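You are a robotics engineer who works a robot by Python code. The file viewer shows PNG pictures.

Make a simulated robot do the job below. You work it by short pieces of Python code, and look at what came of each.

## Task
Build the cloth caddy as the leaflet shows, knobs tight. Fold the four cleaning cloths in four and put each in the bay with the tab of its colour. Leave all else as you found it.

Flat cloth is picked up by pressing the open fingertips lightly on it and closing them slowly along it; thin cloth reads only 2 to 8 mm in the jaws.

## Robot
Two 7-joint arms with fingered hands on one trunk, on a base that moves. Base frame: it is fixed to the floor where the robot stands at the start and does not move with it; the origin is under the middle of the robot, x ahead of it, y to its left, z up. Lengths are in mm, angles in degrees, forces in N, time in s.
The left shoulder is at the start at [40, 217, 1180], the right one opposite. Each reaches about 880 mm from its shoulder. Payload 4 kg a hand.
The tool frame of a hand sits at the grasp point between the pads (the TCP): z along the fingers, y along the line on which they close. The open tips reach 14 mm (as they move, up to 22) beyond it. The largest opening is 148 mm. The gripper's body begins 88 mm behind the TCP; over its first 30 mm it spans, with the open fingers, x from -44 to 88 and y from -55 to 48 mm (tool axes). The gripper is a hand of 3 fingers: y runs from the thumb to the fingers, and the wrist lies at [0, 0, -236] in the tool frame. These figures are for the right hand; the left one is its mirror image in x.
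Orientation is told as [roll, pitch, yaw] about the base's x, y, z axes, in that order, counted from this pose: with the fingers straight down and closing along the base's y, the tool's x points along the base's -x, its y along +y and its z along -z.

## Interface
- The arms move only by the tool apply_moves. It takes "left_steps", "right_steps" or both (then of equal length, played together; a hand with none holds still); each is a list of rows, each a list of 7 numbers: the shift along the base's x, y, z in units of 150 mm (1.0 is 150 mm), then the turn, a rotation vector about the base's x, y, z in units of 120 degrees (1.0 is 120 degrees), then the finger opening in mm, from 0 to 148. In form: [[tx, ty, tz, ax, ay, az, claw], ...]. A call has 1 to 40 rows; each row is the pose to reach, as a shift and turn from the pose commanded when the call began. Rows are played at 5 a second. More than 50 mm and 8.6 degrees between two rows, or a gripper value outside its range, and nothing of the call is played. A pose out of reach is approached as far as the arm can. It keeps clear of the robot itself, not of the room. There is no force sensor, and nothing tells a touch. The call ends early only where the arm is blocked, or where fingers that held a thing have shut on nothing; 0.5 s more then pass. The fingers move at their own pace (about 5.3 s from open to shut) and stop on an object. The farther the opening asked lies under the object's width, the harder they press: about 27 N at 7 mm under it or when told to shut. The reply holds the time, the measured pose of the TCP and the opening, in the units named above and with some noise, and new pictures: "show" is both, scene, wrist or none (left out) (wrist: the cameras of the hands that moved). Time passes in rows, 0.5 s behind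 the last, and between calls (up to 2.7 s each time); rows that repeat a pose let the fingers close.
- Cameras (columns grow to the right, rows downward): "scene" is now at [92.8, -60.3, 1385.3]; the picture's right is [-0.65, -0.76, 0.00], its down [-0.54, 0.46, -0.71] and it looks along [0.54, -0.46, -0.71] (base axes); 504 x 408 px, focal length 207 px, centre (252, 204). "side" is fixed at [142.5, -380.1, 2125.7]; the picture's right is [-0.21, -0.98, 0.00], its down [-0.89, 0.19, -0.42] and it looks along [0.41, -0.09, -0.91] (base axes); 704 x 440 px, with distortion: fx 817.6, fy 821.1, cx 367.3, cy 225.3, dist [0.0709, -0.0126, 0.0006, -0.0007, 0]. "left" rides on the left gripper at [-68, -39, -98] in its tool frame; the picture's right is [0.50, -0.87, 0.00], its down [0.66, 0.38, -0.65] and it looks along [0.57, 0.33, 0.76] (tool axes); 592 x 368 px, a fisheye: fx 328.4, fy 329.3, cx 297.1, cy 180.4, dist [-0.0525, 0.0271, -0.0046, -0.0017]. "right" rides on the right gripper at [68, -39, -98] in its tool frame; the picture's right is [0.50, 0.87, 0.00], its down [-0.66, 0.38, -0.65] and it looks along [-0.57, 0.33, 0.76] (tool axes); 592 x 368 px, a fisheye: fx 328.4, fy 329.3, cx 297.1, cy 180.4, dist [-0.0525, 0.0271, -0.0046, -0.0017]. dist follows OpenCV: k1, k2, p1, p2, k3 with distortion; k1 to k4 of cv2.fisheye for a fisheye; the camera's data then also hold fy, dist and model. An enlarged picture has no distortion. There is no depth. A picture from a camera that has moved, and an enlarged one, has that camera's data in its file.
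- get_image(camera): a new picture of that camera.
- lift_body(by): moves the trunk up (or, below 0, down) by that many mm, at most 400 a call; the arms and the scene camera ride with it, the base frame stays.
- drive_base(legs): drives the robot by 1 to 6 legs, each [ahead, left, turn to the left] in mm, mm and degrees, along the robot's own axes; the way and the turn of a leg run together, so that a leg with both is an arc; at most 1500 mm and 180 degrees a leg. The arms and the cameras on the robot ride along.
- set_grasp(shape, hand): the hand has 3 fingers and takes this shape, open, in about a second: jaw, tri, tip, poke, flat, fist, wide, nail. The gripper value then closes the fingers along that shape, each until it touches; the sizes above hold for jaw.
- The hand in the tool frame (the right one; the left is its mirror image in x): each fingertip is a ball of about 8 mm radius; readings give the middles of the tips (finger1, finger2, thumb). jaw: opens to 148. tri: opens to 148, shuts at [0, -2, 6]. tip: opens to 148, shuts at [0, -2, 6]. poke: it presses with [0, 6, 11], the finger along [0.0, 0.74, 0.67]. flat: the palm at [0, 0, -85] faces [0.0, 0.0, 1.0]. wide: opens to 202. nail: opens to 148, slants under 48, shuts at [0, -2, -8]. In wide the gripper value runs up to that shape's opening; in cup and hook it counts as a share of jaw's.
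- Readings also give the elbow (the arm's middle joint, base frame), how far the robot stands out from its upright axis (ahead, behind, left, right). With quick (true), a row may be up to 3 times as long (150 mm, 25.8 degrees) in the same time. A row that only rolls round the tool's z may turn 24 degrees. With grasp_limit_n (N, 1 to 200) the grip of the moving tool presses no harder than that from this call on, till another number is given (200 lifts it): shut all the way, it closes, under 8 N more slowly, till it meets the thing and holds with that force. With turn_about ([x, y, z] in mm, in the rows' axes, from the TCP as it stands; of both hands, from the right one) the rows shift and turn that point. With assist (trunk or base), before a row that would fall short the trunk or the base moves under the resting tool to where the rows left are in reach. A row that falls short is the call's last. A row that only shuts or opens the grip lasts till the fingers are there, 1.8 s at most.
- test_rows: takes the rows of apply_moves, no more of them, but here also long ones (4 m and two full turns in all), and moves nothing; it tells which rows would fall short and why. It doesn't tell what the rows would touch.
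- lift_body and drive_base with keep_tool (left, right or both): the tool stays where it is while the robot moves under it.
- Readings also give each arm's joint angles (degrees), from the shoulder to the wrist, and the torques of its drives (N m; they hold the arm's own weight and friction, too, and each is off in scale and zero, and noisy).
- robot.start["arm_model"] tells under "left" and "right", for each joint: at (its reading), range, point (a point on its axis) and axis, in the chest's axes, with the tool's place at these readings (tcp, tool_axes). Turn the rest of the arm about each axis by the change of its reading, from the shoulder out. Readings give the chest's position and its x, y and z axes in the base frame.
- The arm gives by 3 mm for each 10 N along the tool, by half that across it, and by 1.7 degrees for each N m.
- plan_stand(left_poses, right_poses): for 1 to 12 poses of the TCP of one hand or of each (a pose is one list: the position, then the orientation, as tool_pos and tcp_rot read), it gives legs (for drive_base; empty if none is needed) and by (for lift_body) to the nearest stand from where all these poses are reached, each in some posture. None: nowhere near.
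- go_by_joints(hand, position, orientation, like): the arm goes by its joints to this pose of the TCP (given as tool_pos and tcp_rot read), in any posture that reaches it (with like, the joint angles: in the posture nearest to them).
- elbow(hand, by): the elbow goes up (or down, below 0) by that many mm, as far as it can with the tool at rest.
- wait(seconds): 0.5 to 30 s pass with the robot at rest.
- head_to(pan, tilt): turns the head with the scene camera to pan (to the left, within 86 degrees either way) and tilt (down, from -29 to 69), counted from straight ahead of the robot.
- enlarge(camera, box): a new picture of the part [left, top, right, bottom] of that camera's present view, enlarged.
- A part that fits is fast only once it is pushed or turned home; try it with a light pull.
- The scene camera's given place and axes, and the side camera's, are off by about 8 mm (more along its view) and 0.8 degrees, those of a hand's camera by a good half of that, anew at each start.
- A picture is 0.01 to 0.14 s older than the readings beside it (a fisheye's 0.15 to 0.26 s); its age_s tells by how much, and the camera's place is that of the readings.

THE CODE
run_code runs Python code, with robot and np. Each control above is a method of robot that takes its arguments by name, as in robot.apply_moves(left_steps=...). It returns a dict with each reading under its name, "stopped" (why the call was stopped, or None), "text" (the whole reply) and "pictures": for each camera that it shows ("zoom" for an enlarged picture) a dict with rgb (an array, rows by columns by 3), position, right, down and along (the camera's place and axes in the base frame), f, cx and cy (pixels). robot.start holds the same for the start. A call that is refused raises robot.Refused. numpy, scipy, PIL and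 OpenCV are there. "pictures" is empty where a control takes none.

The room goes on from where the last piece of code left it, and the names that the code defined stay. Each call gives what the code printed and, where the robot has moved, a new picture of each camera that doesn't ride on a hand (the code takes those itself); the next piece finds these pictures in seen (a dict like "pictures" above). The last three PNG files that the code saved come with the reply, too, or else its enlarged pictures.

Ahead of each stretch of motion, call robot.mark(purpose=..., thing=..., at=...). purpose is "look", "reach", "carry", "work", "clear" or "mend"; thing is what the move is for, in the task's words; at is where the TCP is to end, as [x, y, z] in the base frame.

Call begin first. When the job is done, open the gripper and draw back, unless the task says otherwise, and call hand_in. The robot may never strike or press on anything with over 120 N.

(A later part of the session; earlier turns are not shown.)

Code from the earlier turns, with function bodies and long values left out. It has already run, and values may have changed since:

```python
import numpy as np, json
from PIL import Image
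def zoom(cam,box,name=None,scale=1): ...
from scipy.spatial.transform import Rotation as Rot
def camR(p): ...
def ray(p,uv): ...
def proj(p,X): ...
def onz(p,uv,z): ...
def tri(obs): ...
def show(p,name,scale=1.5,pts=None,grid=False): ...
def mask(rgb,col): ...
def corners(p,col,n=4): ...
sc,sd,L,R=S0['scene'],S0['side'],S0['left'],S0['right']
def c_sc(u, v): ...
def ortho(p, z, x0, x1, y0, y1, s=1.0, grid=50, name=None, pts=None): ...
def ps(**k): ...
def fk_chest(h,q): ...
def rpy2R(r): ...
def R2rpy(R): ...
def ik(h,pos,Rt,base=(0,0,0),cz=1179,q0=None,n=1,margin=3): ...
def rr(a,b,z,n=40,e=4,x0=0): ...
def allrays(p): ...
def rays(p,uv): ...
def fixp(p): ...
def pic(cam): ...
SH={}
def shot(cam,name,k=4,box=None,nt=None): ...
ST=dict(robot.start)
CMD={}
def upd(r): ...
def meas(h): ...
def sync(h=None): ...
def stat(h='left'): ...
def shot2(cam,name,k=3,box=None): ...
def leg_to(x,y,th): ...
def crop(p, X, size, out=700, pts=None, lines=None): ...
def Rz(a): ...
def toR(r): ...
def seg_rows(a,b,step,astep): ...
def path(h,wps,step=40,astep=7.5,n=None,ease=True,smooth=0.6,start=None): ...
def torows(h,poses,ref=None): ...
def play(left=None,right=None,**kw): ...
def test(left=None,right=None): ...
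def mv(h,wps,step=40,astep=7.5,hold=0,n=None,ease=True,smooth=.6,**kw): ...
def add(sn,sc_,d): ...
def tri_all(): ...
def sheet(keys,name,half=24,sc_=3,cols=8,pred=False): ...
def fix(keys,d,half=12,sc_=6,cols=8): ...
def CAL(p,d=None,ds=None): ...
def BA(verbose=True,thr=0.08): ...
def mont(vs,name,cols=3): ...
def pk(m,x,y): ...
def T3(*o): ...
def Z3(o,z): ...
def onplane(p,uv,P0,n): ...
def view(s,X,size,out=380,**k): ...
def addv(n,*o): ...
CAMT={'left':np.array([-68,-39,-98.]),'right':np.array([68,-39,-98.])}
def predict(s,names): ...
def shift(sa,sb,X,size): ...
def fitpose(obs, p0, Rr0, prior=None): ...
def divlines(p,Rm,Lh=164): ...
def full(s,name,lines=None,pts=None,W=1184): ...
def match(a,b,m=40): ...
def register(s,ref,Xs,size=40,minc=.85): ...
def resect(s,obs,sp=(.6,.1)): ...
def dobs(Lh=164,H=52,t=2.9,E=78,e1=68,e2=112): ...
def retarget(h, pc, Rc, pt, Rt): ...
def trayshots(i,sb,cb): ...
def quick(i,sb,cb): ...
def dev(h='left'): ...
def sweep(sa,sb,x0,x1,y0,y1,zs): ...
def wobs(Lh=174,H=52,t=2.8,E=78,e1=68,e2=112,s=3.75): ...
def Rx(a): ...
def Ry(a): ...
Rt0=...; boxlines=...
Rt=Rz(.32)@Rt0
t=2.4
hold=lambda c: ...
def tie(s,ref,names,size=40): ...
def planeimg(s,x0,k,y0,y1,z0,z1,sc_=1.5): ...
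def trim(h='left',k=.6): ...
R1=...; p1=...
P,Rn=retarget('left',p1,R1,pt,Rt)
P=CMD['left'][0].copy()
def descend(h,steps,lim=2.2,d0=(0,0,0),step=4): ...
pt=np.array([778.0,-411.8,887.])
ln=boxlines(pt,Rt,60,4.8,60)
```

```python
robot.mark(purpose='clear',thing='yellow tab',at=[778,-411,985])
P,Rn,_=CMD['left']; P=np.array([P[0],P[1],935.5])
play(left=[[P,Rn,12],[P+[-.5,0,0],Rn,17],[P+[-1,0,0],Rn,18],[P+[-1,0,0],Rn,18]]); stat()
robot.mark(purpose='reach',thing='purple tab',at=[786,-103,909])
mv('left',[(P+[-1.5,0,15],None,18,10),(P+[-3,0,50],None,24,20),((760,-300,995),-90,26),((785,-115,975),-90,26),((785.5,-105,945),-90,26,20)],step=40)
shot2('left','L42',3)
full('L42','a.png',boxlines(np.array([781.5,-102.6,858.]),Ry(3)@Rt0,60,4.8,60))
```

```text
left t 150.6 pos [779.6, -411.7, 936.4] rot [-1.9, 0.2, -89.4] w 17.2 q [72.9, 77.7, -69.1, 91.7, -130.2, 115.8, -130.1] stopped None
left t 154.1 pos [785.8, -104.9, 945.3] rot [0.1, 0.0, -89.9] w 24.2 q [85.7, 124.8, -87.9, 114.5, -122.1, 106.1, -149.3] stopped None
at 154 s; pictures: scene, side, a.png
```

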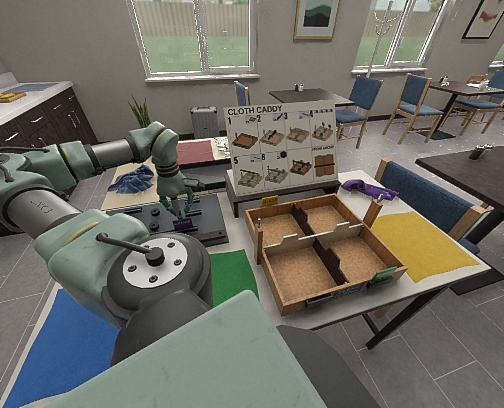

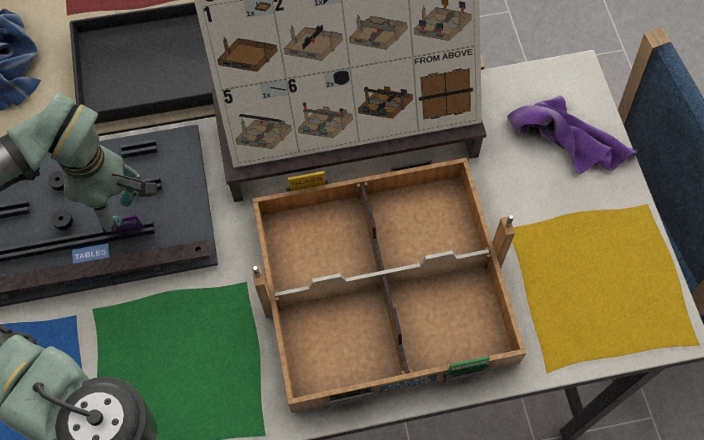

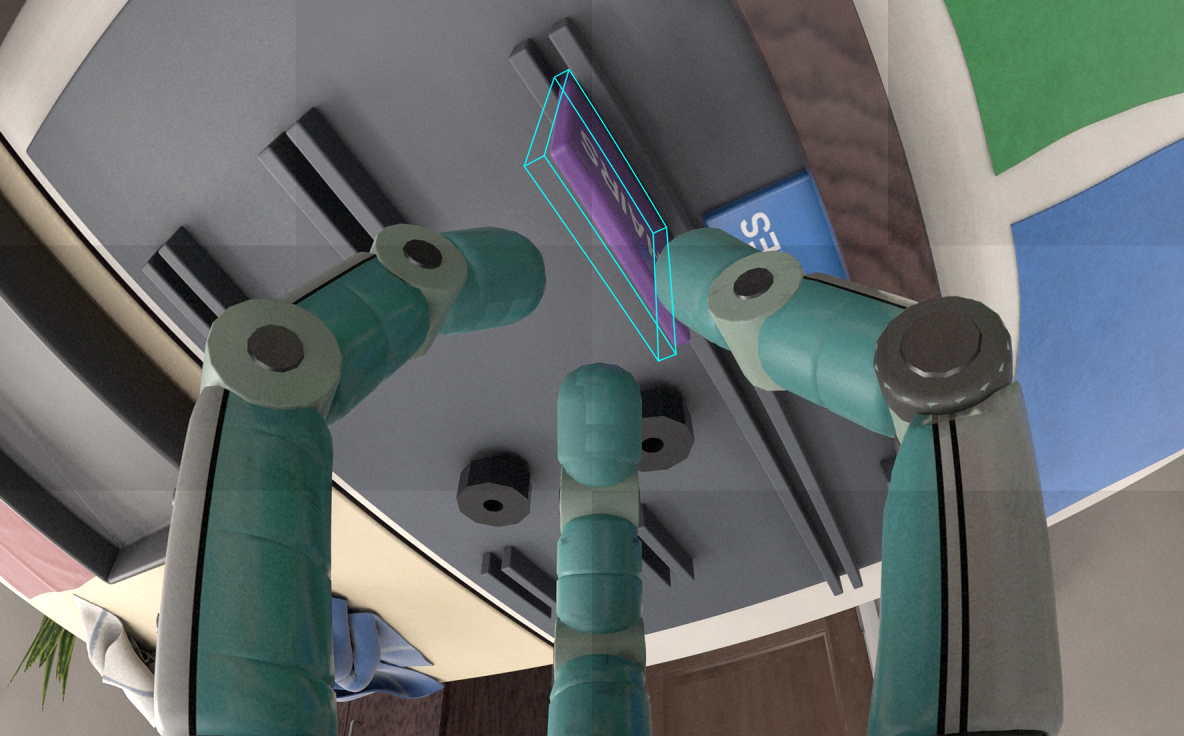

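```python
mv('left',[((783,-102.5,930),-90,26),((783,-102.5,908.5),-90,26)],step=16)
mv('left',[(None,None,0)],n=1,hold=2,grasp_limit_n=20); print(ST['left_fingertips'])
robot.mark(purpose='carry',thing='purple tab',at=[782,-591.7,938])
mv('left',[((783,-102.5,925),None,None,10),((780,-110,985),None,None,18),((735,-230,995),None,None),((725,-400,1000),None,None),((740,-540,1000),None,None),((778,-587,985),None,None),((782,-591.7,966),-89.7,None,10)],step=19); print(ST['left_fingertips'])
trayshots(43,[360,120,470,210],[280,170,360,230])
pt=np.array([778.9,-591.7,915.]); ln=boxlines(pt,Rt,60,4.8,60)+hold((778.9,-591.7))
mont([view('sd43',(779,-592,935),100,up=[1,0,0]),view('sc43',(779,-592,940),100),view('L43',(779,-595,945),100,up=[0,1,0]),view('sd43',(779,-592,935),100,lines=ln,up=[1,0,0]),view('sc43',(779,-592,940),100,lines=ln),view('L43',(779,-605,925),55,lines=ln,up=[0,1,0])],'b.png',3)
```

```text
left t 155.6 pos [783.5, -102.6, 909.1] rot [0.1, 0.0, -89.9] w 24.2 q [88.8, 124.9, -95.5, 114.8, -123.3, 100.7, -146.6] stopped None
left t 157.3 pos [783.0, -102.4, 908.9] rot [0.0, 0.0, -89.9] w 2.2 q [88.8, 124.9, -95.6, 114.8, -123.3, 100.7, -146.6] stopped None
[[-6.7, 4.6, 4.8], [5.3, 5.0, 5.3], [0.5, -10.3, 5.9]]
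left t 165.2 pos [782.4, -592.0, 965.7] rot [0.3, 0.1, -89.5] w 2.8 q [87.6, 46.3, -76.7, 49.3, -140.4, 120.6, -144.1] stopped None
[[-5.3, 3.9, 5.3], [5.7, 4.0, 5.2], [0.5, -11.7, 6.3]]
sc43 reg 4 [0.13, 0.01, 0.22, -0.06, 0.05, 0.04] res [0.1 0.2 0.2 0.1]
at 165 s; pictures: scene, side, b.png
```

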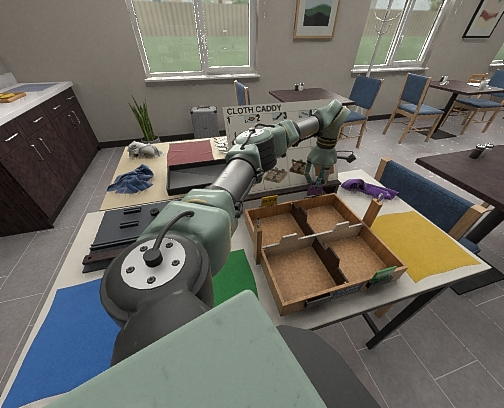

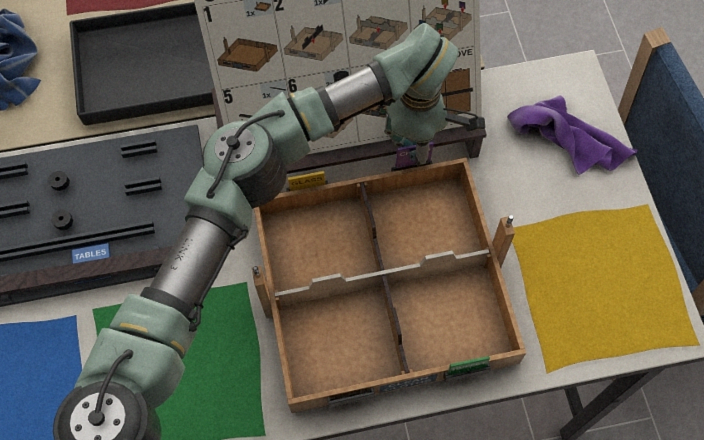

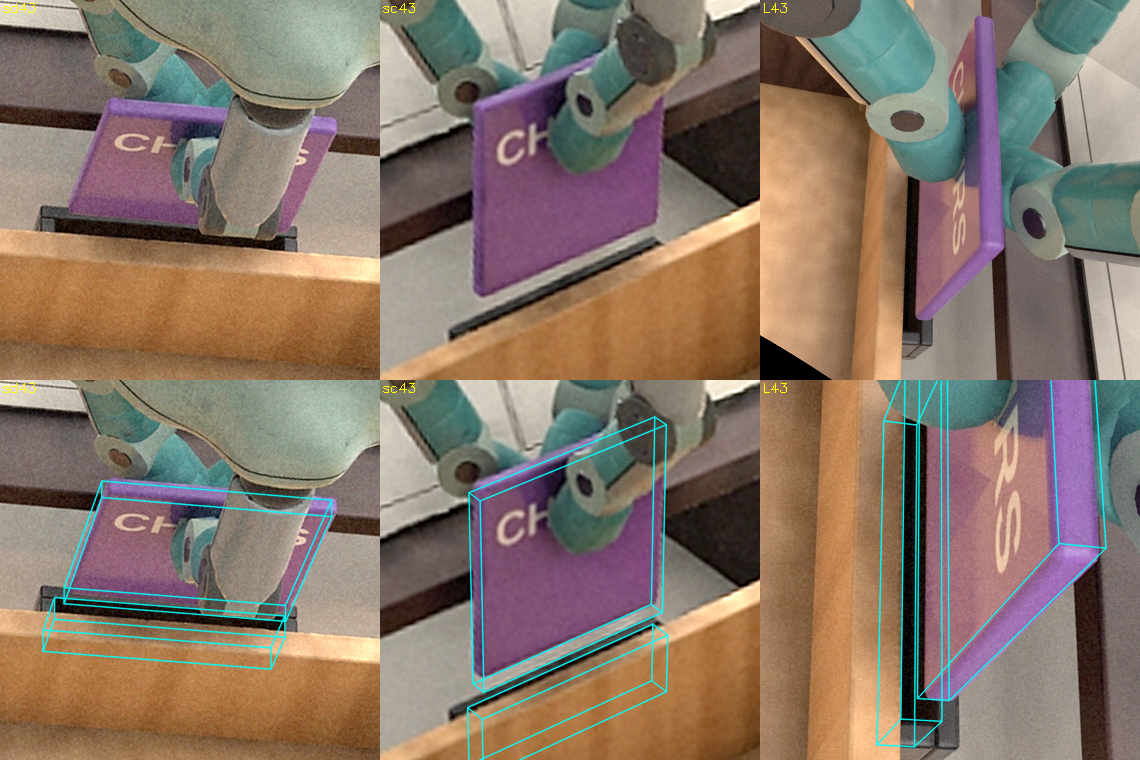

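```python
t=2.25
p1,R1=fitpose([((-30,t,60),('b',108,98)),((-30,-t,60),('b',107,112)),((30,t,60),('b',336,118)),((30,-t,60),('b',335,132)),((-30,-t,0),('b',68,212)),((30,-t,0),('b',289,231)),
((-30,t,60),('b',472,100)),((-30,-t,60),('b',481,108)),((-30,-t,0),('b',483,297)),((30,-t,0),('b',657,221)),((30,-t,60),('b',982,245)),((30,t,60),('b',1004,246)),((-30,-t,60),('b',975,17)),((-30,t,60),('b',992,17)),((30,-t,0),('b',916,318)),((30,t,0),('b',931,319))],pt,Rt,prior=[9,9,9,5,5,5])
print(p1,Rot.from_matrix(R1@Rt.T).as_rotvec(degrees=True).round(2).tolist())
robot.mark(purpose='work',thing='purple tab into its pocket',at=[781,-591.7,938])
pt=np.array([779.4,-591.7,913.5]); P,Rn=retarget('left',p1,R1,pt,Rt)
mv('left',[(P,Rn,None,3)]); dev()
shot2('left','L44',3,[150,20,450,250]); shot2('side','sd44',5,[360,120,470,210]); ln=boxlines(pt,Rt,60,4.5,60)
mont([view('sd44',(779,-592,925),90,570,lines=ln,up=[1,0,0]),view('L44',(779,-605,925),60,570,lines=ln,up=[0,1,0])],'b.png',2)
```

```text
fit res [0.3 0.3 0.5 1.  0.2 0.5 0.6 0.9 1.  1.  0.8 0.8 2.2 1.6 0.6 0.7] sd [0.36, 0.23, 0.4, 0.26, 0.36, 0.37]
[ 780.6 -592.3  917.2] [0.68, -1.96, -0.53]
left t 166.8 pos [783.0, -590.3, 961.6] rot [-1.6, -0.6, -88.9] w 2.8 q [86.8, 46.7, -75.6, 48.3, -138.9, 120.0, -144.4] stopped None
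dev [ 0.5  0.2 -0.6] [ 0.1 -0.4  0.3] tq [17.22, 1.2, 4.34, 0.92, 0.05, -0.13, -0.05]
at 167 s; pictures: scene, side, b.png
```

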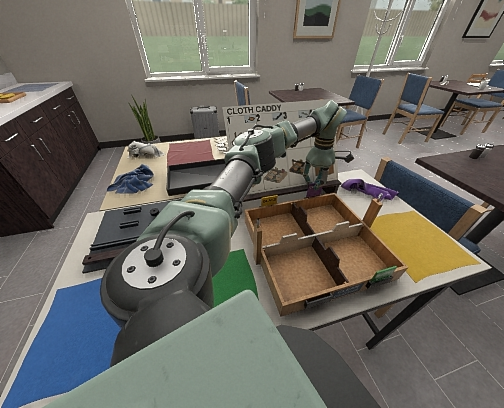

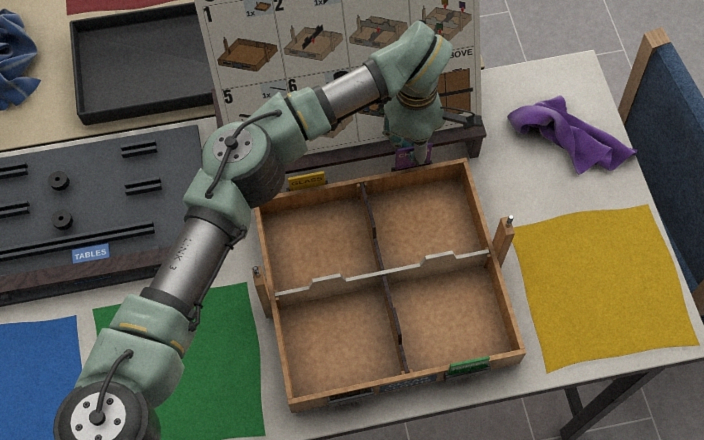

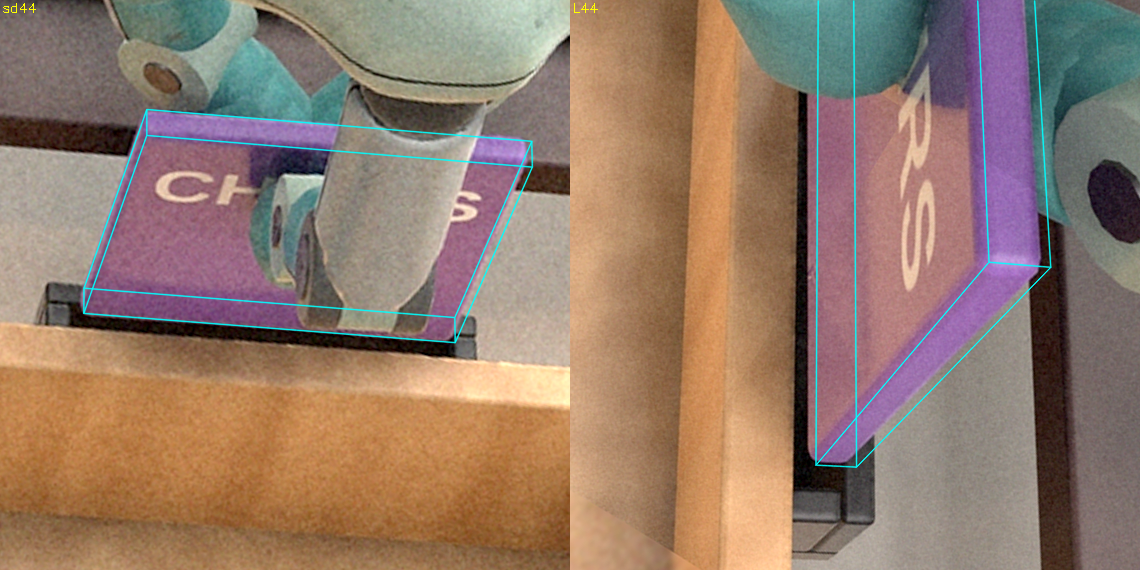

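```python
descend('left',[11,25,30],d0=(.3,0,0))
quick(45,[360,120,470,210],[280,170,360,230]); pt=np.array([779.0,-591.7,887.]); ln=boxlines(pt,Rt,60,4.5,60)
mont([view('sd45',(778,-592,925),100,lines=ln,up=[1,0,0]),view('sc45',(778,-592,930),110,lines=ln)],'b.png',2)
```

```text
left t 168.1 pos [783.3, -590.3, 950.7] rot [-1.6, -0.6, -88.9] w 2.8 q [85.5, 46.7, -75.0, 48.4, -138.5, 118.5, -143.6] stopped None
dev [ 0.5  0.2 -0.5] [ 0.1 -0.4  0.3] tq [17.5, 0.34, 4.85, 0.9, -0.02, -0.1, 0.01]
left t 169.6 pos [782.8, -590.2, 938.1] rot [-1.6, -0.6, -89.0] w 2.8 q [83.9, 46.7, -74.4, 48.6, -137.9, 116.8, -142.7] stopped None
dev [0.  0.3 0.9] [ 0.1 -0.4  0.2] tq [16.31, 2.92, 4.72, 0.47, -0.27, -0.23, 0.03]
left t 170.5 pos [781.7, -590.3, 936.0] rot [-1.5, -0.8, -88.9] w 2.8 q [83.5, 46.8, -74.2, 48.8, -137.8, 116.3, -142.2] stopped None
dev [-1.1  0.2  3.8] [-0.1 -0.5  0.3] tq [13.93, 2.72, 2.98, 0.48, -0.25, -0.37, 0.04]
sc45 reg 5 [0.21, 0.06, 0.24, -0.07, 0.05, 0.05] res [0.2 0.2 0.2 0.2 0.3]
at 170 s; pictures: scene, side, b.png
```

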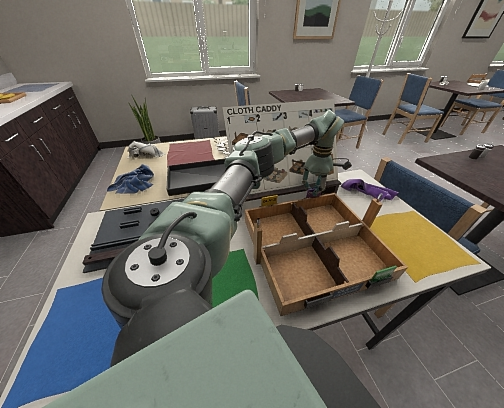

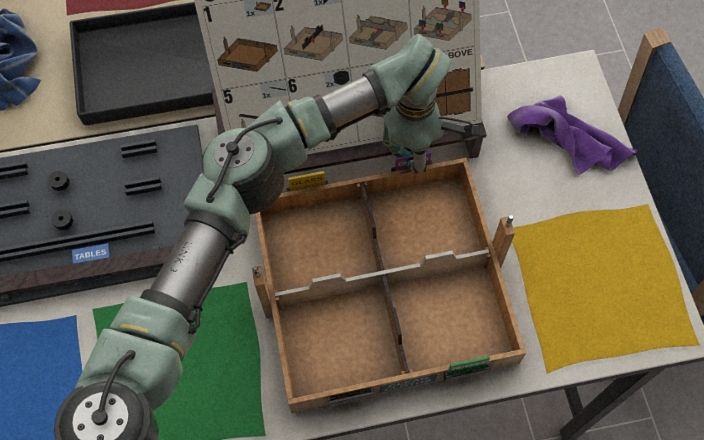

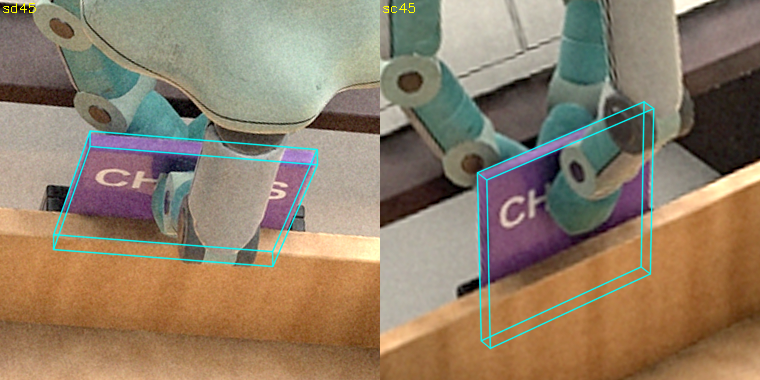

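```python
robot.mark(purpose='clear',thing='purple tab',at=[740,-540,1000])
P,Rn,_=CMD['left']; P=np.array([P[0],P[1],937.5])
play(left=[[P,Rn,12],[P+[-.5,0,0],Rn,17],[P+[-1,0,0],Rn,18],[P+[-1,0,0],Rn,18]])
mv('left',[(P+[-1.5,0,15],None,18,10),(P+[-3,0,50],None,24,20),((735,-520,1005),-75,40)],step=40)
a=ortho(CAL(SH['sd31']),884,680,810,-260,110,3,10); b=ortho(CAL(SH['L42']),884,680,810,-260,110,3,10); c=ortho(CAL(SH['L29']),884,680,810,-180,190,3,10)
Image.fromarray(np.clip(np.vstack([a,b,c])*1.5,0,255).astype(np.uint8)).save('a.png')
mont([view('L12',(730,-150,870),100,380),view('L30',(735,-150,870),70,380),view('L5',(735,-150,870),80,380),view('L20',(735,95,870),70,380),view('L29',(735,95,870),70,380),view('R0',(705,-150,870),100,380)],'b.png',3)
```

```text
left t 174.7 pos [735.3, -519.3, 1004.7] rot [0.3, 0.0, -75.2] w 39.0 q [88.7, 60.7, -75.2, 81.8, -140.0, 129.9, -117.0] stopped None
at 175 s; pictures: scene, side, a.png, b.png
```

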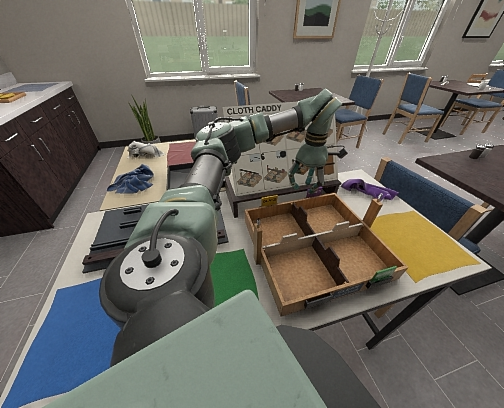

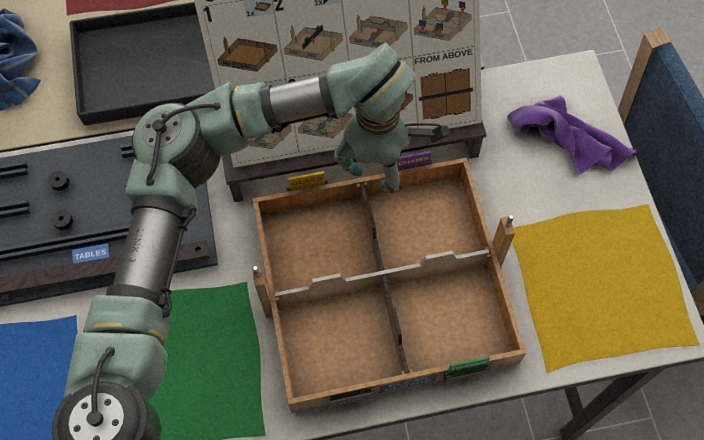

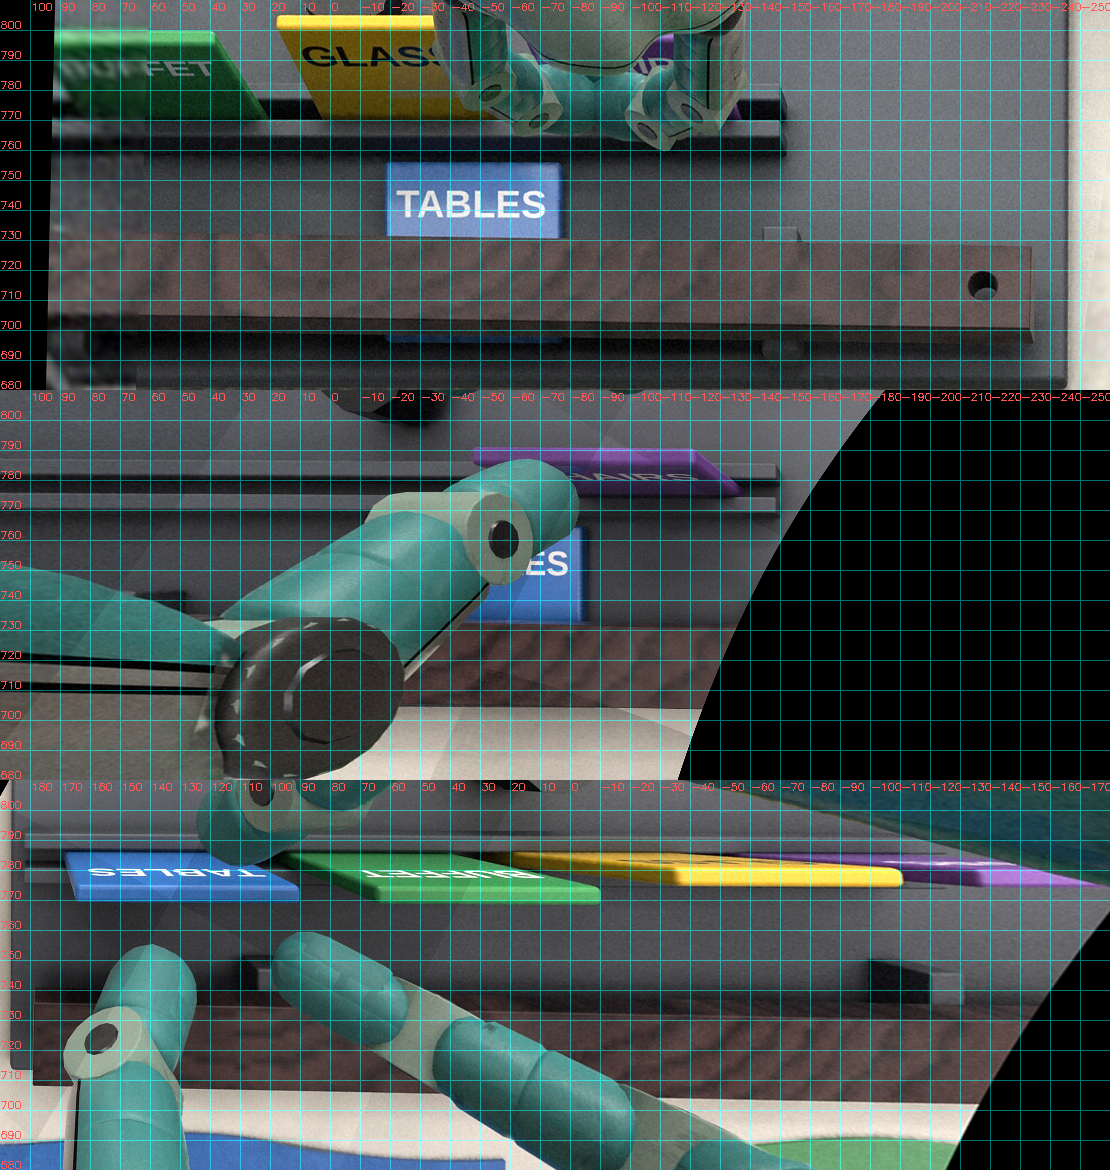

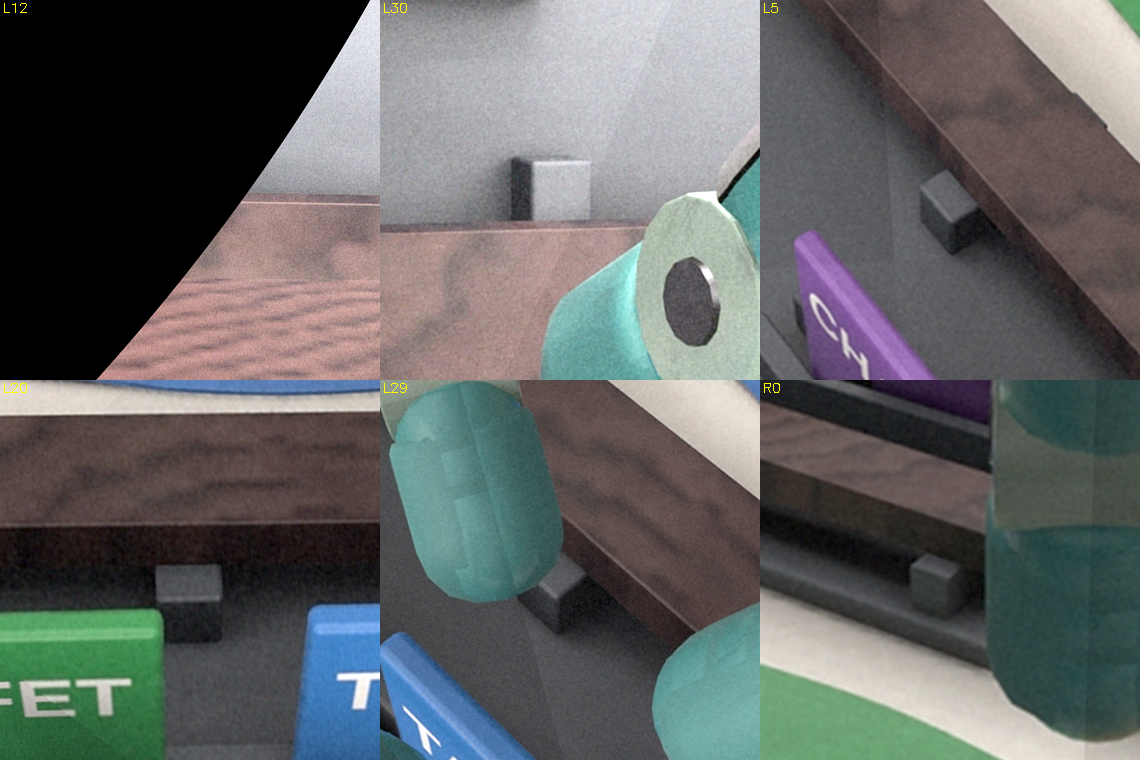

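```python
Ct=dict(position=CAMT['left'].copy(),right=np.array([.5,-.866,0]),down=np.array([.656,.379,-.653]),along=np.array([.5655,.3265,.757]),cam='left',model='fisheye',dist=L['dist'],f=328.4*2,fy=329.3*2,cx=297.1*2-.5,cy=180.4*2-.5)
Ct=CAL(Ct); dirf=np.array([-.866,.5,0]); nf=np.array([-.5,-.866,0])
FG={}
for w,d,m in [(148,(177,175),(129,334)),(118,(209,184),(116,335)),(37.5,(391,242),(243,341)),(29,(409,247),(262,343)),(0,(504,286),(368,376))]:
    a=onplane(Ct,d,nf*10.5,nf); b=onplane(Ct,m,nf*11.5,nf); FG[w]=(a@dirf,a[2],b@dirf,b[2]); print(w,np.round(FG[w],1),'tip r',w/2+8)
p=CAL(SH['sd31']); zt=862.4
a=ortho(p,zt,695,785,-100,0,8,5); b=ortho(CAL(SH['L37']),zt,695,785,-100,0,8,5)
Image.fromarray(np.clip(np.hstack([a[:,:],b[:,:]])*1.4,0,255).astype(np.uint8)).resize((1200,540),Image.LANCZOS).save('a.png')
mont([view('L42',(780,-145,865),50,380),view('L30',(780,-145,865),50,380),view('sd31',(780,-145,865),50,380),view('L37',(760,-25,862),50,380),view('L30',(760,-75,862),50,380),view('L42',(760,-75,862),50,380)],'b.png',3)
```

```text
148 [ 77.3 -18.   65.9 -49. ] tip r 82.0
118 [ 71.9 -16.9  67.2 -49.9] tip r 67.0
37.5 [ 42.5 -12.   53.5 -42.9] tip r 26.75
29 [ 39.6 -11.3  51.4 -42. ] tip r 22.5
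0 [ 23.6 -10.6  38.3 -40.2] tip r 8.0
at 175 s; pictures: a.png, b.png
```

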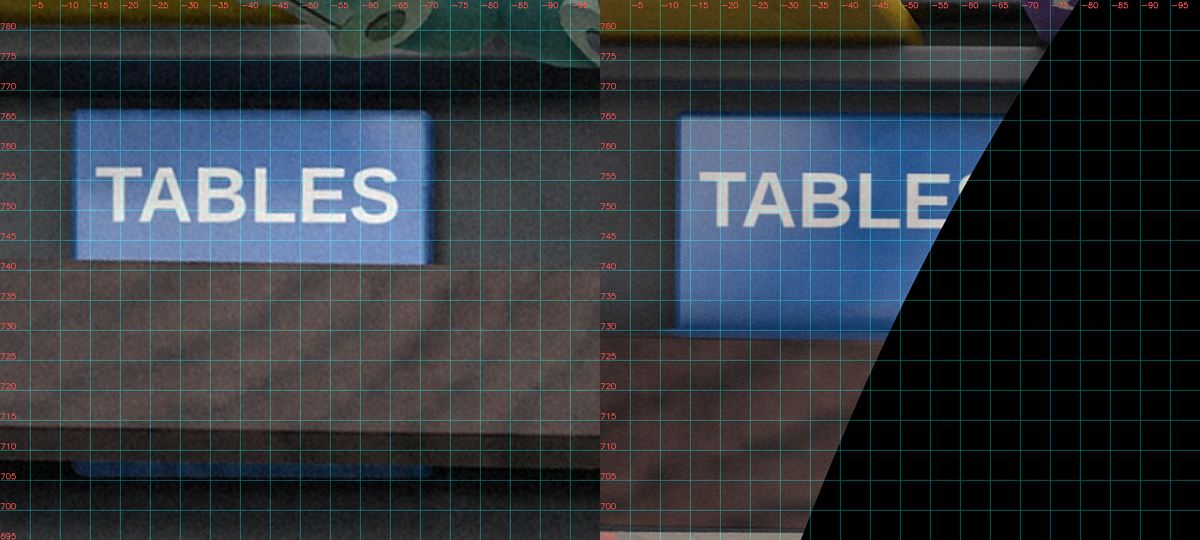

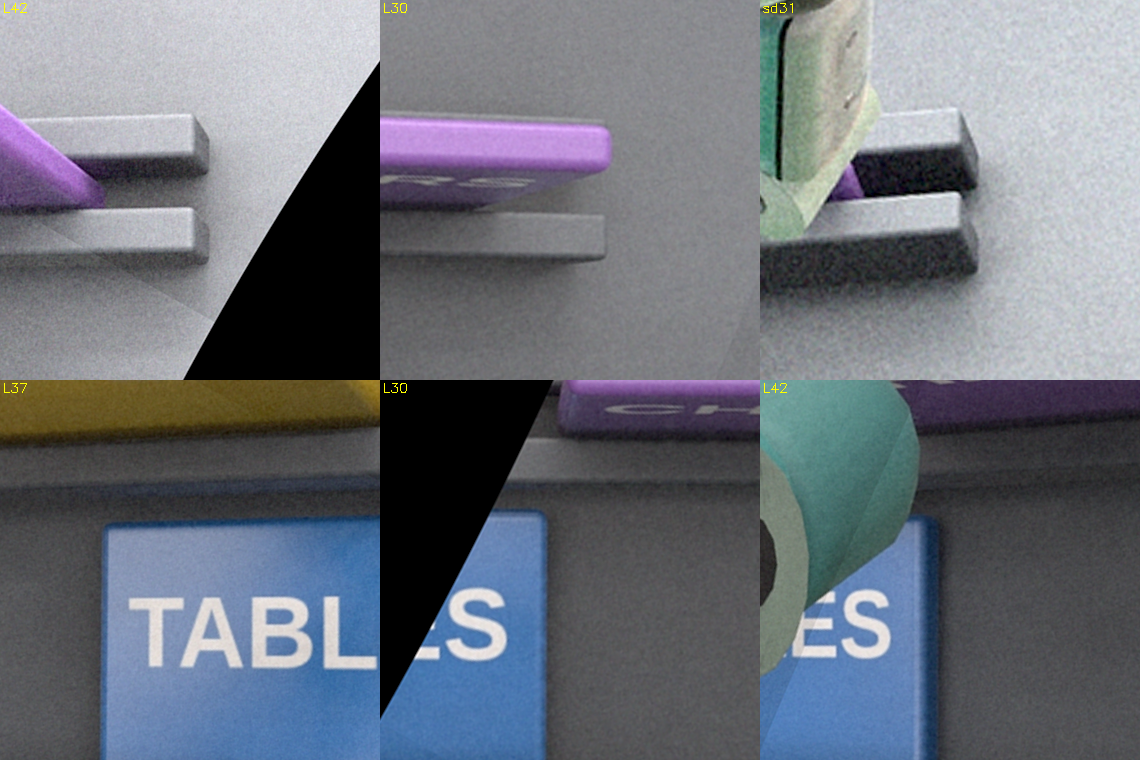

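```python
YT=-42.3
def edgepose(F,th,r=43.):
    Rm=Ry(-th)@toR(90); return np.array([F[0],YT,F[1]])-Rm@np.array([0,r/2,6.]),Rm
way=[((756,865.5),0),((757,872.5),7),((760,880),15),((764,888),25),((768,897),35),((772,907),46),((776,917),60),((778,923),72),((779,924),82),((779,910),82)]
q=[85,130,-90,110,-125,105,20]
for F,th in way:
    p_,Rm=edgepose(F,th); e,q,el=ik('left',p_,Rm,ST['robot x, y, heading'],1179,q0=q)
    s,c=np.sin(np.radians(th)),np.cos(np.radians(th))
    print(F,th,round(e,1),q.round(0),el.round(0),'near edge',round(F[0]-49.5*c+7.5*s,1),round(F[1]-49.5*s-7.5*c,1),'bar gap',round((F[0]-732.5)*s-(F[1]-872)*c+3,1))
pa=path('left',[((730,-330,1005),-5,70),((750,-130,990),75,82),(edgepose((756,905),0)[0],90,82)],step=42,astep=8.2)
test(left=pa+path('left',[edgepose(F,th)+(82,) for F,th in way],start=pa[-1]))
Image.new('RGB',(8,8)).save('t.png')
```

```text
(756, 865.5) 0 0.0 [  94.  132. -104.  112. -127.   97.   26.] [ 597.  166. 1154.] near edge 706.5 858.0 bar gap 9.5
(757, 872.5) 7 0.0 [  95.  136. -103.  119. -133.   96.   31.] [ 580.  177. 1151.] near edge 708.8 859.0 bar gap 5.5
(760, 880) 15 0.0 [  96.  139. -103.  126. -141.   94.   36.] [ 562.  188. 1146.] near edge 714.1 859.9 bar gap 2.4
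(764, 888) 25 0.0 [  89.  141. -104.  133. -148.   83.   50.] [ 549.  196. 1176.] near edge 722.3 860.3 bar gap 1.8
(768, 897) 35 2.6 [  83.  143. -107.  139. -161.   77.   64.] [ 541.  200. 1202.] near edge 731.8 862.5 bar gap 2.9
(772, 907) 46 32.3 [  79.  144. -105.  140. -161.   71.   68.] [ 534.  201. 1222.] near edge 743.0 866.2 bar gap 7.1
(776, 917) 60 74.1 [  77.  144. -101.  140. -161.   71.   69.] [ 535.  199. 1233.] near edge 757.7 870.4 bar gap 18.2
(778, 923) 72 111.6 [  78.  144.  -99.  140. -161.   72.   68.] [ 535.  199. 1234.] near edge 769.8 873.6 bar gap 30.5
(779, 924) 82 144.1 [  79.  144.  -97.  140. -161.   72.   66.] [ 535.  200. 1229.] near edge 779.5 873.9 bar gap 41.8
(779, 910) 82 147.5 [  80.  144. -100.  138. -161.   68.   66.] [ 534.  201. 1221.] near edge 779.5 859.9 bar gap 43.8
test: left hand would fall short: row 33, 34, 35, 36, 37, 38, 39 (row 33: joint 4 at its end (1 is at the shoulder); short by 6.0 mm and 6.0 degrees; another posture of the arm reaches the last pose; with assist the robot looks for a place from which the rows are in reach)
left fingertips at the last pose, as now bent (base frame): [[780.0, -18.0, 917.0], [780.0, -66.0, 917.0], [786.0, -42.0, 959.0]]
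at 175 s; pictures: scene, side, t.png
```

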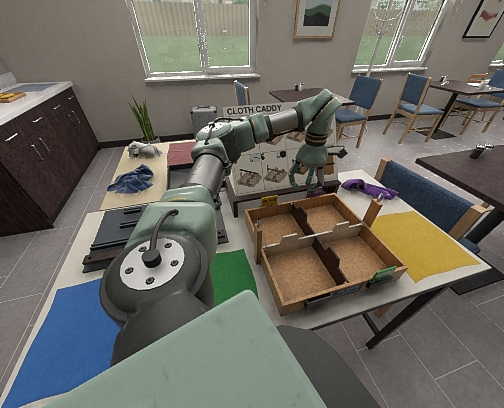

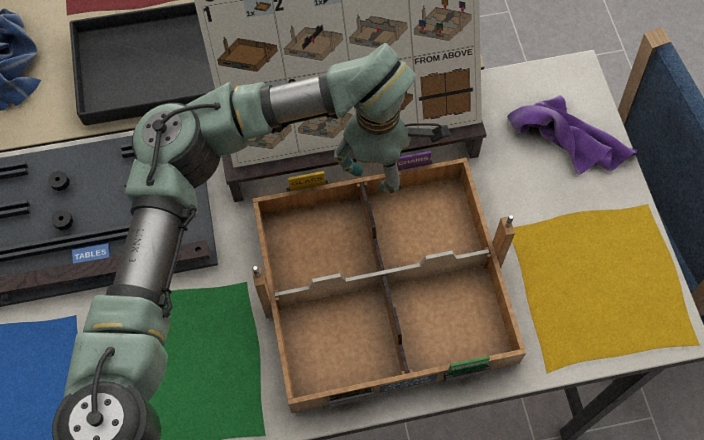

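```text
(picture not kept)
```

```python
def edgepose(F,th,r=43.):
    Rm=Ry(-th)@toR(90); return np.array(F,float)-Rm@np.array([0,r/2,6.]),Rm
for xs,ys in [(860,-137),(936,-137),(936,82),(860,82)]:
    way=[((756,YT,865.5),0),((760,YT,880),15),((764,YT,888),25),((772,YT,902),32),((790,YT,925),34),((xs-30,(ys+YT)/2,935),48),((xs-5,ys,930),62),((xs,ys,925),72),((xs,ys,922),82),((xs,ys,908),82)]
    q=[85,130,-90,110,-125,105,20]; print(xs,ys)
    for F,th in way[3:]:
        p_,Rm=edgepose(F,th); e,q,el=ik('left',p_,Rm,ST['robot x, y, heading'],1179,q0=q,margin=1); print('  ',F,th,round(e,1),q.round(0),el.round(0))
p_,Rm=edgepose((779,YT,910),82)
for e,q,el in sorted(ik('left',p_,Rm,ST['robot x, y, heading'],1179,n=25),key=lambda a:a[0])[:6]: print(round(e,1),q.round(0),el.round(0))
Image.new('RGB',(8,8)).save('t.png')
```

```text
860 -137
   (772, -42.3, 902) 32 0.0 [  86.  142. -105.  137. -156.   80.   57.] [ 542.  200. 1190.]
   (790, -42.3, 925) 34 0.0 [  84.  142. -100.  136. -154.   80.   56.] [ 545.  198. 1199.]
   (830, -89.65, 935) 48 21.9 [  73.  133.  -97.  135. -163.   75.   75.] [ 596.  161. 1242.]
   (855, -137, 930) 62 65.8 [  21.  123.  -67.  131. -163.   72.  109.] [ 674.    9. 1349.]
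   (860, -137, 925) 72 74.3 [ -65.  146.  -32.  129. -163.   86.  171.] [ 663. -336. 1281.]
   (860, -137, 922) 82 81.0 [ -65.  145.  -30.  130. -163.   93.  171.] [ 665. -334. 1280.]
   (860, -137, 908) 82 83.8 [ -65.  144.  -30.  129. -163.   91.  171.] [ 669. -329. 1278.]
936 -137
   (772, -42.3, 902) 32 0.0 [  86.  142. -105.  137. -156.   80.   57.] [ 542.  200. 1190.]
   (790, -42.3, 925) 34 0.0 [  84.  142. -100.  136. -154.   80.   56.] [ 545.  198. 1199.]
   (906, -89.65, 935) 48 6.9 [  69.  127.  -97.  121. -163.   66.   79.] [ 629.  132. 1246.]
   (931, -137, 930) 62 50.7 [  37.  119.  -77.  117. -163.   64.   98.] [ 678.   44. 1302.]
   (936, -137, 925) 72 68.6 [ -64.  142.  -38.  115. -163.   72.  171.] [ 679. -312. 1283.]
   (936, -137, 922) 82 74.7 [ -65.  142.  -36.  116. -163.   80.  171.] [ 680. -314. 1275.]
   (936, -137, 908) 82 77.2 [ -65.  140.  -35.  115. -163.   80.  170.] [ 685. -307. 1272.]
936 82
   (772, -42.3, 902) 32 0.0 [  86.  142. -105.  137. -156.   80.   57.] [ 542.  200. 1190.]
   (790, -42.3, 925) 34 0.0 [  84.  142. -100.  136. -154.   80.   56.] [ 545.  198. 1199.]
   (906, 19.85, 935) 48 0.0 [  87.  143. -104.  116. -157.   58.   56.] [ 541.  201. 1187.]
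   (931, 82, 930) 62 22.4 [  87.  146. -109.  106. -163.   38.   66.] [ 520.  210. 1184.]
   (936, 82, 925) 72 51.9 [  92.  146. -110.  103. -163.   34.   63.] [ 521.  209. 1157.]
   (936, 82, 922) 82 82.6 [  97.  146. -110.   98. -163.   27.   61.] [ 521.  207. 1135.]
   (936, 82, 908) 82 83.8 [  98.  146. -112.   97. -163.   25.   61.] [ 521.  205. 1125.]
860 82
   (772, -42.3, 902) 32 0.0 [  86.  142. -105.  137. -156.   80.   57.] [ 542.  200. 1190.]
   (790, -42.3, 925) 34 0.0 [  84.  142. -100.  136. -154.   80.   56.] [ 545.  198. 1199.]
   (830, 19.85, 935) 48 14.2 [  70.  146. -106.  129. -163.   54.   78.] [ 525.  195. 1271.]
   (855, 82, 930) 62 58.5 [  69.  146. -109.  117. -163.   40.   82.] [ 525.  195. 1274.]
   (860, 82, 925) 72 88.6 [  74.  146. -109.  115. -163.   40.   77.] [ 523.  202. 1249.]
   (860, 82, 922) 82 121.3 [  77.  146. -109.  113. -163.   39.   75.] [ 522.  206. 1230.]
   (860, 82, 908) 82 122.2 [  80.  146. -112.  111. -163.   36.   74.] [ 521.  207. 1219.]
0.1 [-63.  13.  41. 141. -21. -72. -72.] [391. 190. 998.]
0.1 [-63.  13.  41. 141. -21. -72. -72.] [391. 190. 998.]
0.1 [-63.  13.  41. 141. -21. -72. -72.] [391. 190. 998.]
0.1 [-63.  13.  41. 141. -21. -72. -72.] [391. 190. 998.]
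0.1 [-63.  13.  41. 141. -21. -72. -72.] [391. 190. 998.]
0.1 [  11.  -10.  110.  141. -159.   70.  -56.] [ 359. -195.  820.]
at 175 s; pictures: t.png
```

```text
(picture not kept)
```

```python
trim()
robot.mark(purpose='mend',thing='blue tab',at=[777.5,YT,871.5])
mv('left',[((730,-330,1005),-5,70),((755,-120,985),75,84),((777.5,YT,935),90,84),((777.5,YT,895),90,84,16)],step=42,astep=8.2); print(ST['left_fingertips']); dev()
shot2('left','L46',3)
Rflat=np.array([[0,-1,0],[0,0,-1],[1,0,0.]]).T
full('L46','a.png',boxlines(np.array([706.5,YT,860.25]),Rflat,60,4.5,60),[(756,YT+37.2,865.5),(756,YT-37.2,865.5)])
```

```text
left t 181.3 pos [777.8, -42.0, 895.1] rot [0.1, 0.0, 90.0] w 82.8 q [92.6, 133.3, -98.1, 113.7, -126.1, 102.6, 23.2] stopped None
[[-41.9, 24.8, 6.1], [43.2, 24.8, 5.2], [-0.3, -48.4, 6.5]]
dev [0.3 0.3 0.1] [0.  0.1 0. ] tq [-5.49, -0.84, 6.02, 0.66, -0.18, -0.13, 0.08]
at 181 s; pictures: scene, side, a.png
```

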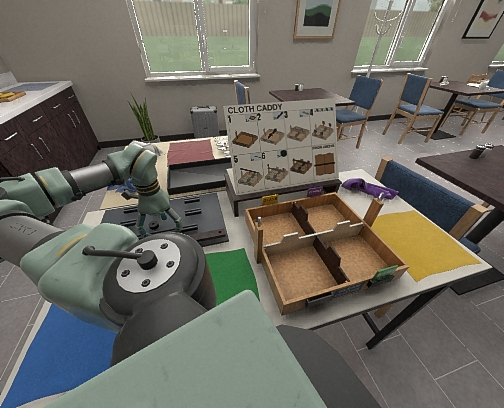

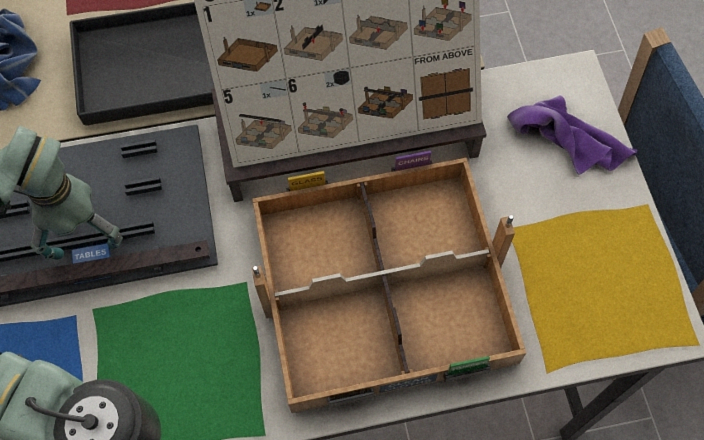

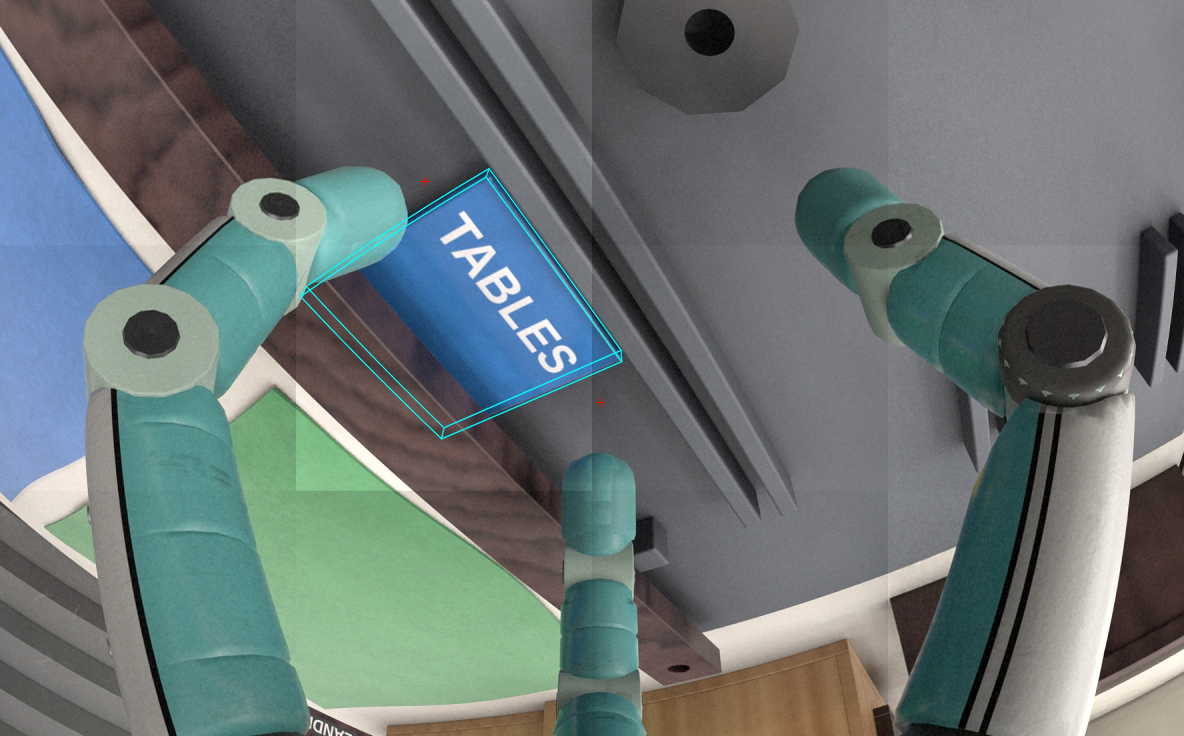

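```python
mv('left',[((777.5,YT-.3,874),90,80,8)]); dev()
mv('left',[((777.5,YT-.3,870.5),90,80,3)]); dev(); print(ST['left_fingertips'])
mv('left',[(None,None,66)],n=1,hold=2,grasp_limit_n=200); dev(); print(ST['left_fingertips'])
shot2('left','L47',3,[80,40,380,280]); shot2('scene','sc47',5,[130,170,220,250]); shot2('side','sd47',5,[20,190,160,290])
mont([view('L47',(750,YT,865),120,570,up=[1,0,0]),view('sd47',(750,YT,865),120,570,up=[1,0,0])],'a.png',2)
```

```text
left t 182.8 pos [777.5, -42.9, 874.4] rot [0.1, 0.0, 90.0] w 81.0 q [94.4, 133.1, -102.2, 113.2, -127.0, 99.8, 24.6] stopped None
dev [ 0.  -0.3  0.4] [0.  0.1 0. ] tq [-5.39, -0.38, 5.54, 0.35, -0.08, -0.06, -0.04]
left t 183.9 pos [776.9, -43.0, 873.1] rot [0.2, 0.1, 90.0] w 80.8 q [94.5, 133.0, -102.6, 113.0, -126.8, 99.5, 24.6] stopped None
dev [-0.6 -0.4  2.6] [-0.1  0.2 -0. ] tq [-6.3, -0.94, 4.37, 0.46, -0.08, 0.01, 0.0]
[[-42.6, 24.2, 5.8], [42.0, 24.0, 5.2], [-0.3, -48.4, 6.5]]
STOPPED stopped in row 2 (left hand): the held thing left the tool; the commanded pose is now the measured one
left t 185.8 pos [778.2, -43.1, 874.1] rot [0.1, 0.0, 90.0] w 68.0 q [94.3, 133.0, -102.3, 113.0, -126.8, 99.6, 24.6] stopped stopped in row 2 (left hand): the held thing left the tool; the commanded pose is now the measured one
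dev [0. 0. 0.] [0. 0. 0.] tq [-6.61, -0.18, 5.61, 0.91, 0.04, 0.02, 0.02]
[[-36.7, 23.9, 6.6], [36.8, 23.6, 7.5], [1.1, -41.6, 5.9]]
at 186 s; pictures: scene, side, a.png
```

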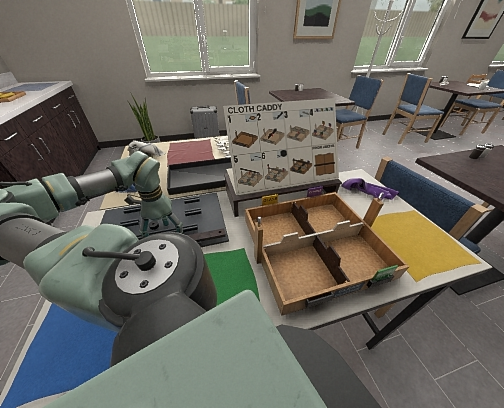

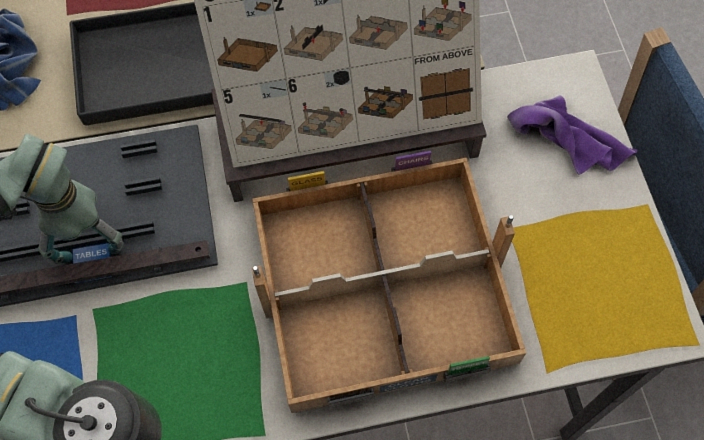

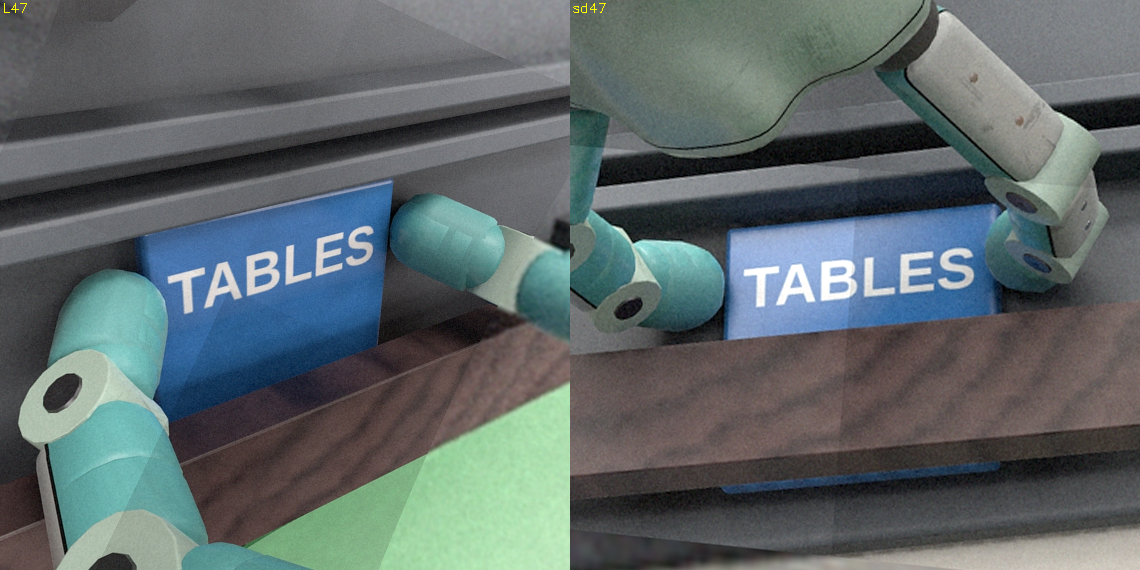

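```python
CMD['left'][2]=66.
mv('left',[((777.5,YT-.5,873.2),90,63)],n=1,hold=2); dev(); print(ST['left_fingertips'])
FO=np.array([0,22.,6.])
def edgepose(F,th):
    Rm=Ry(-th)@toR(90); return np.array(F,float)-Rm@FO,Rm
mv('left',[edgepose((756,YT-.5,870),2.5)+(63,3),edgepose((757,YT-.5,876),9)+(63,3)],astep=3); dev(); print(ST['left_fingertips'])
shot2('left','L48',3,[80,40,380,280]); shot2('side','sd48',5,[20,190,160,290])
mont([view('L48',(750,YT,870),120,570,up=[1,0,0]),view('sd48',(750,YT,870),120,570,up=[1,0,0])],'a.png',2)
```

```text
left t 187.0 pos [777.8, -42.6, 873.7] rot [0.1, 0.0, 90.0] w 63.5 q [94.3, 133.0, -102.4, 113.0, -126.9, 99.5, 24.6] stopped None
dev [0.3 0.2 0.5] [0.  0.1 0. ] tq [-4.96, -0.24, 4.61, 0.53, 0.06, 0.0, 0.05]
[[-34.8, 20.0, 5.9], [34.3, 20.5, 5.7], [0.0, -39.5, 6.1]]
left t 188.7 pos [777.7, -42.3, 884.3] rot [-8.7, 0.1, 90.0] w 62.2 q [94.6, 137.1, -101.2, 121.3, -133.9, 96.3, 31.2] stopped None
dev [-0.1  0.5 -1.1] [-0.1  0.3 -0. ] tq [-7.26, -0.73, 5.66, 0.91, -0.36, -0.14, 0.06]
[[-34.0, 19.6, 6.2], [33.6, 19.6, 6.6], [0.0, -39.5, 6.1]]
at 189 s; pictures: scene, side, a.png
```

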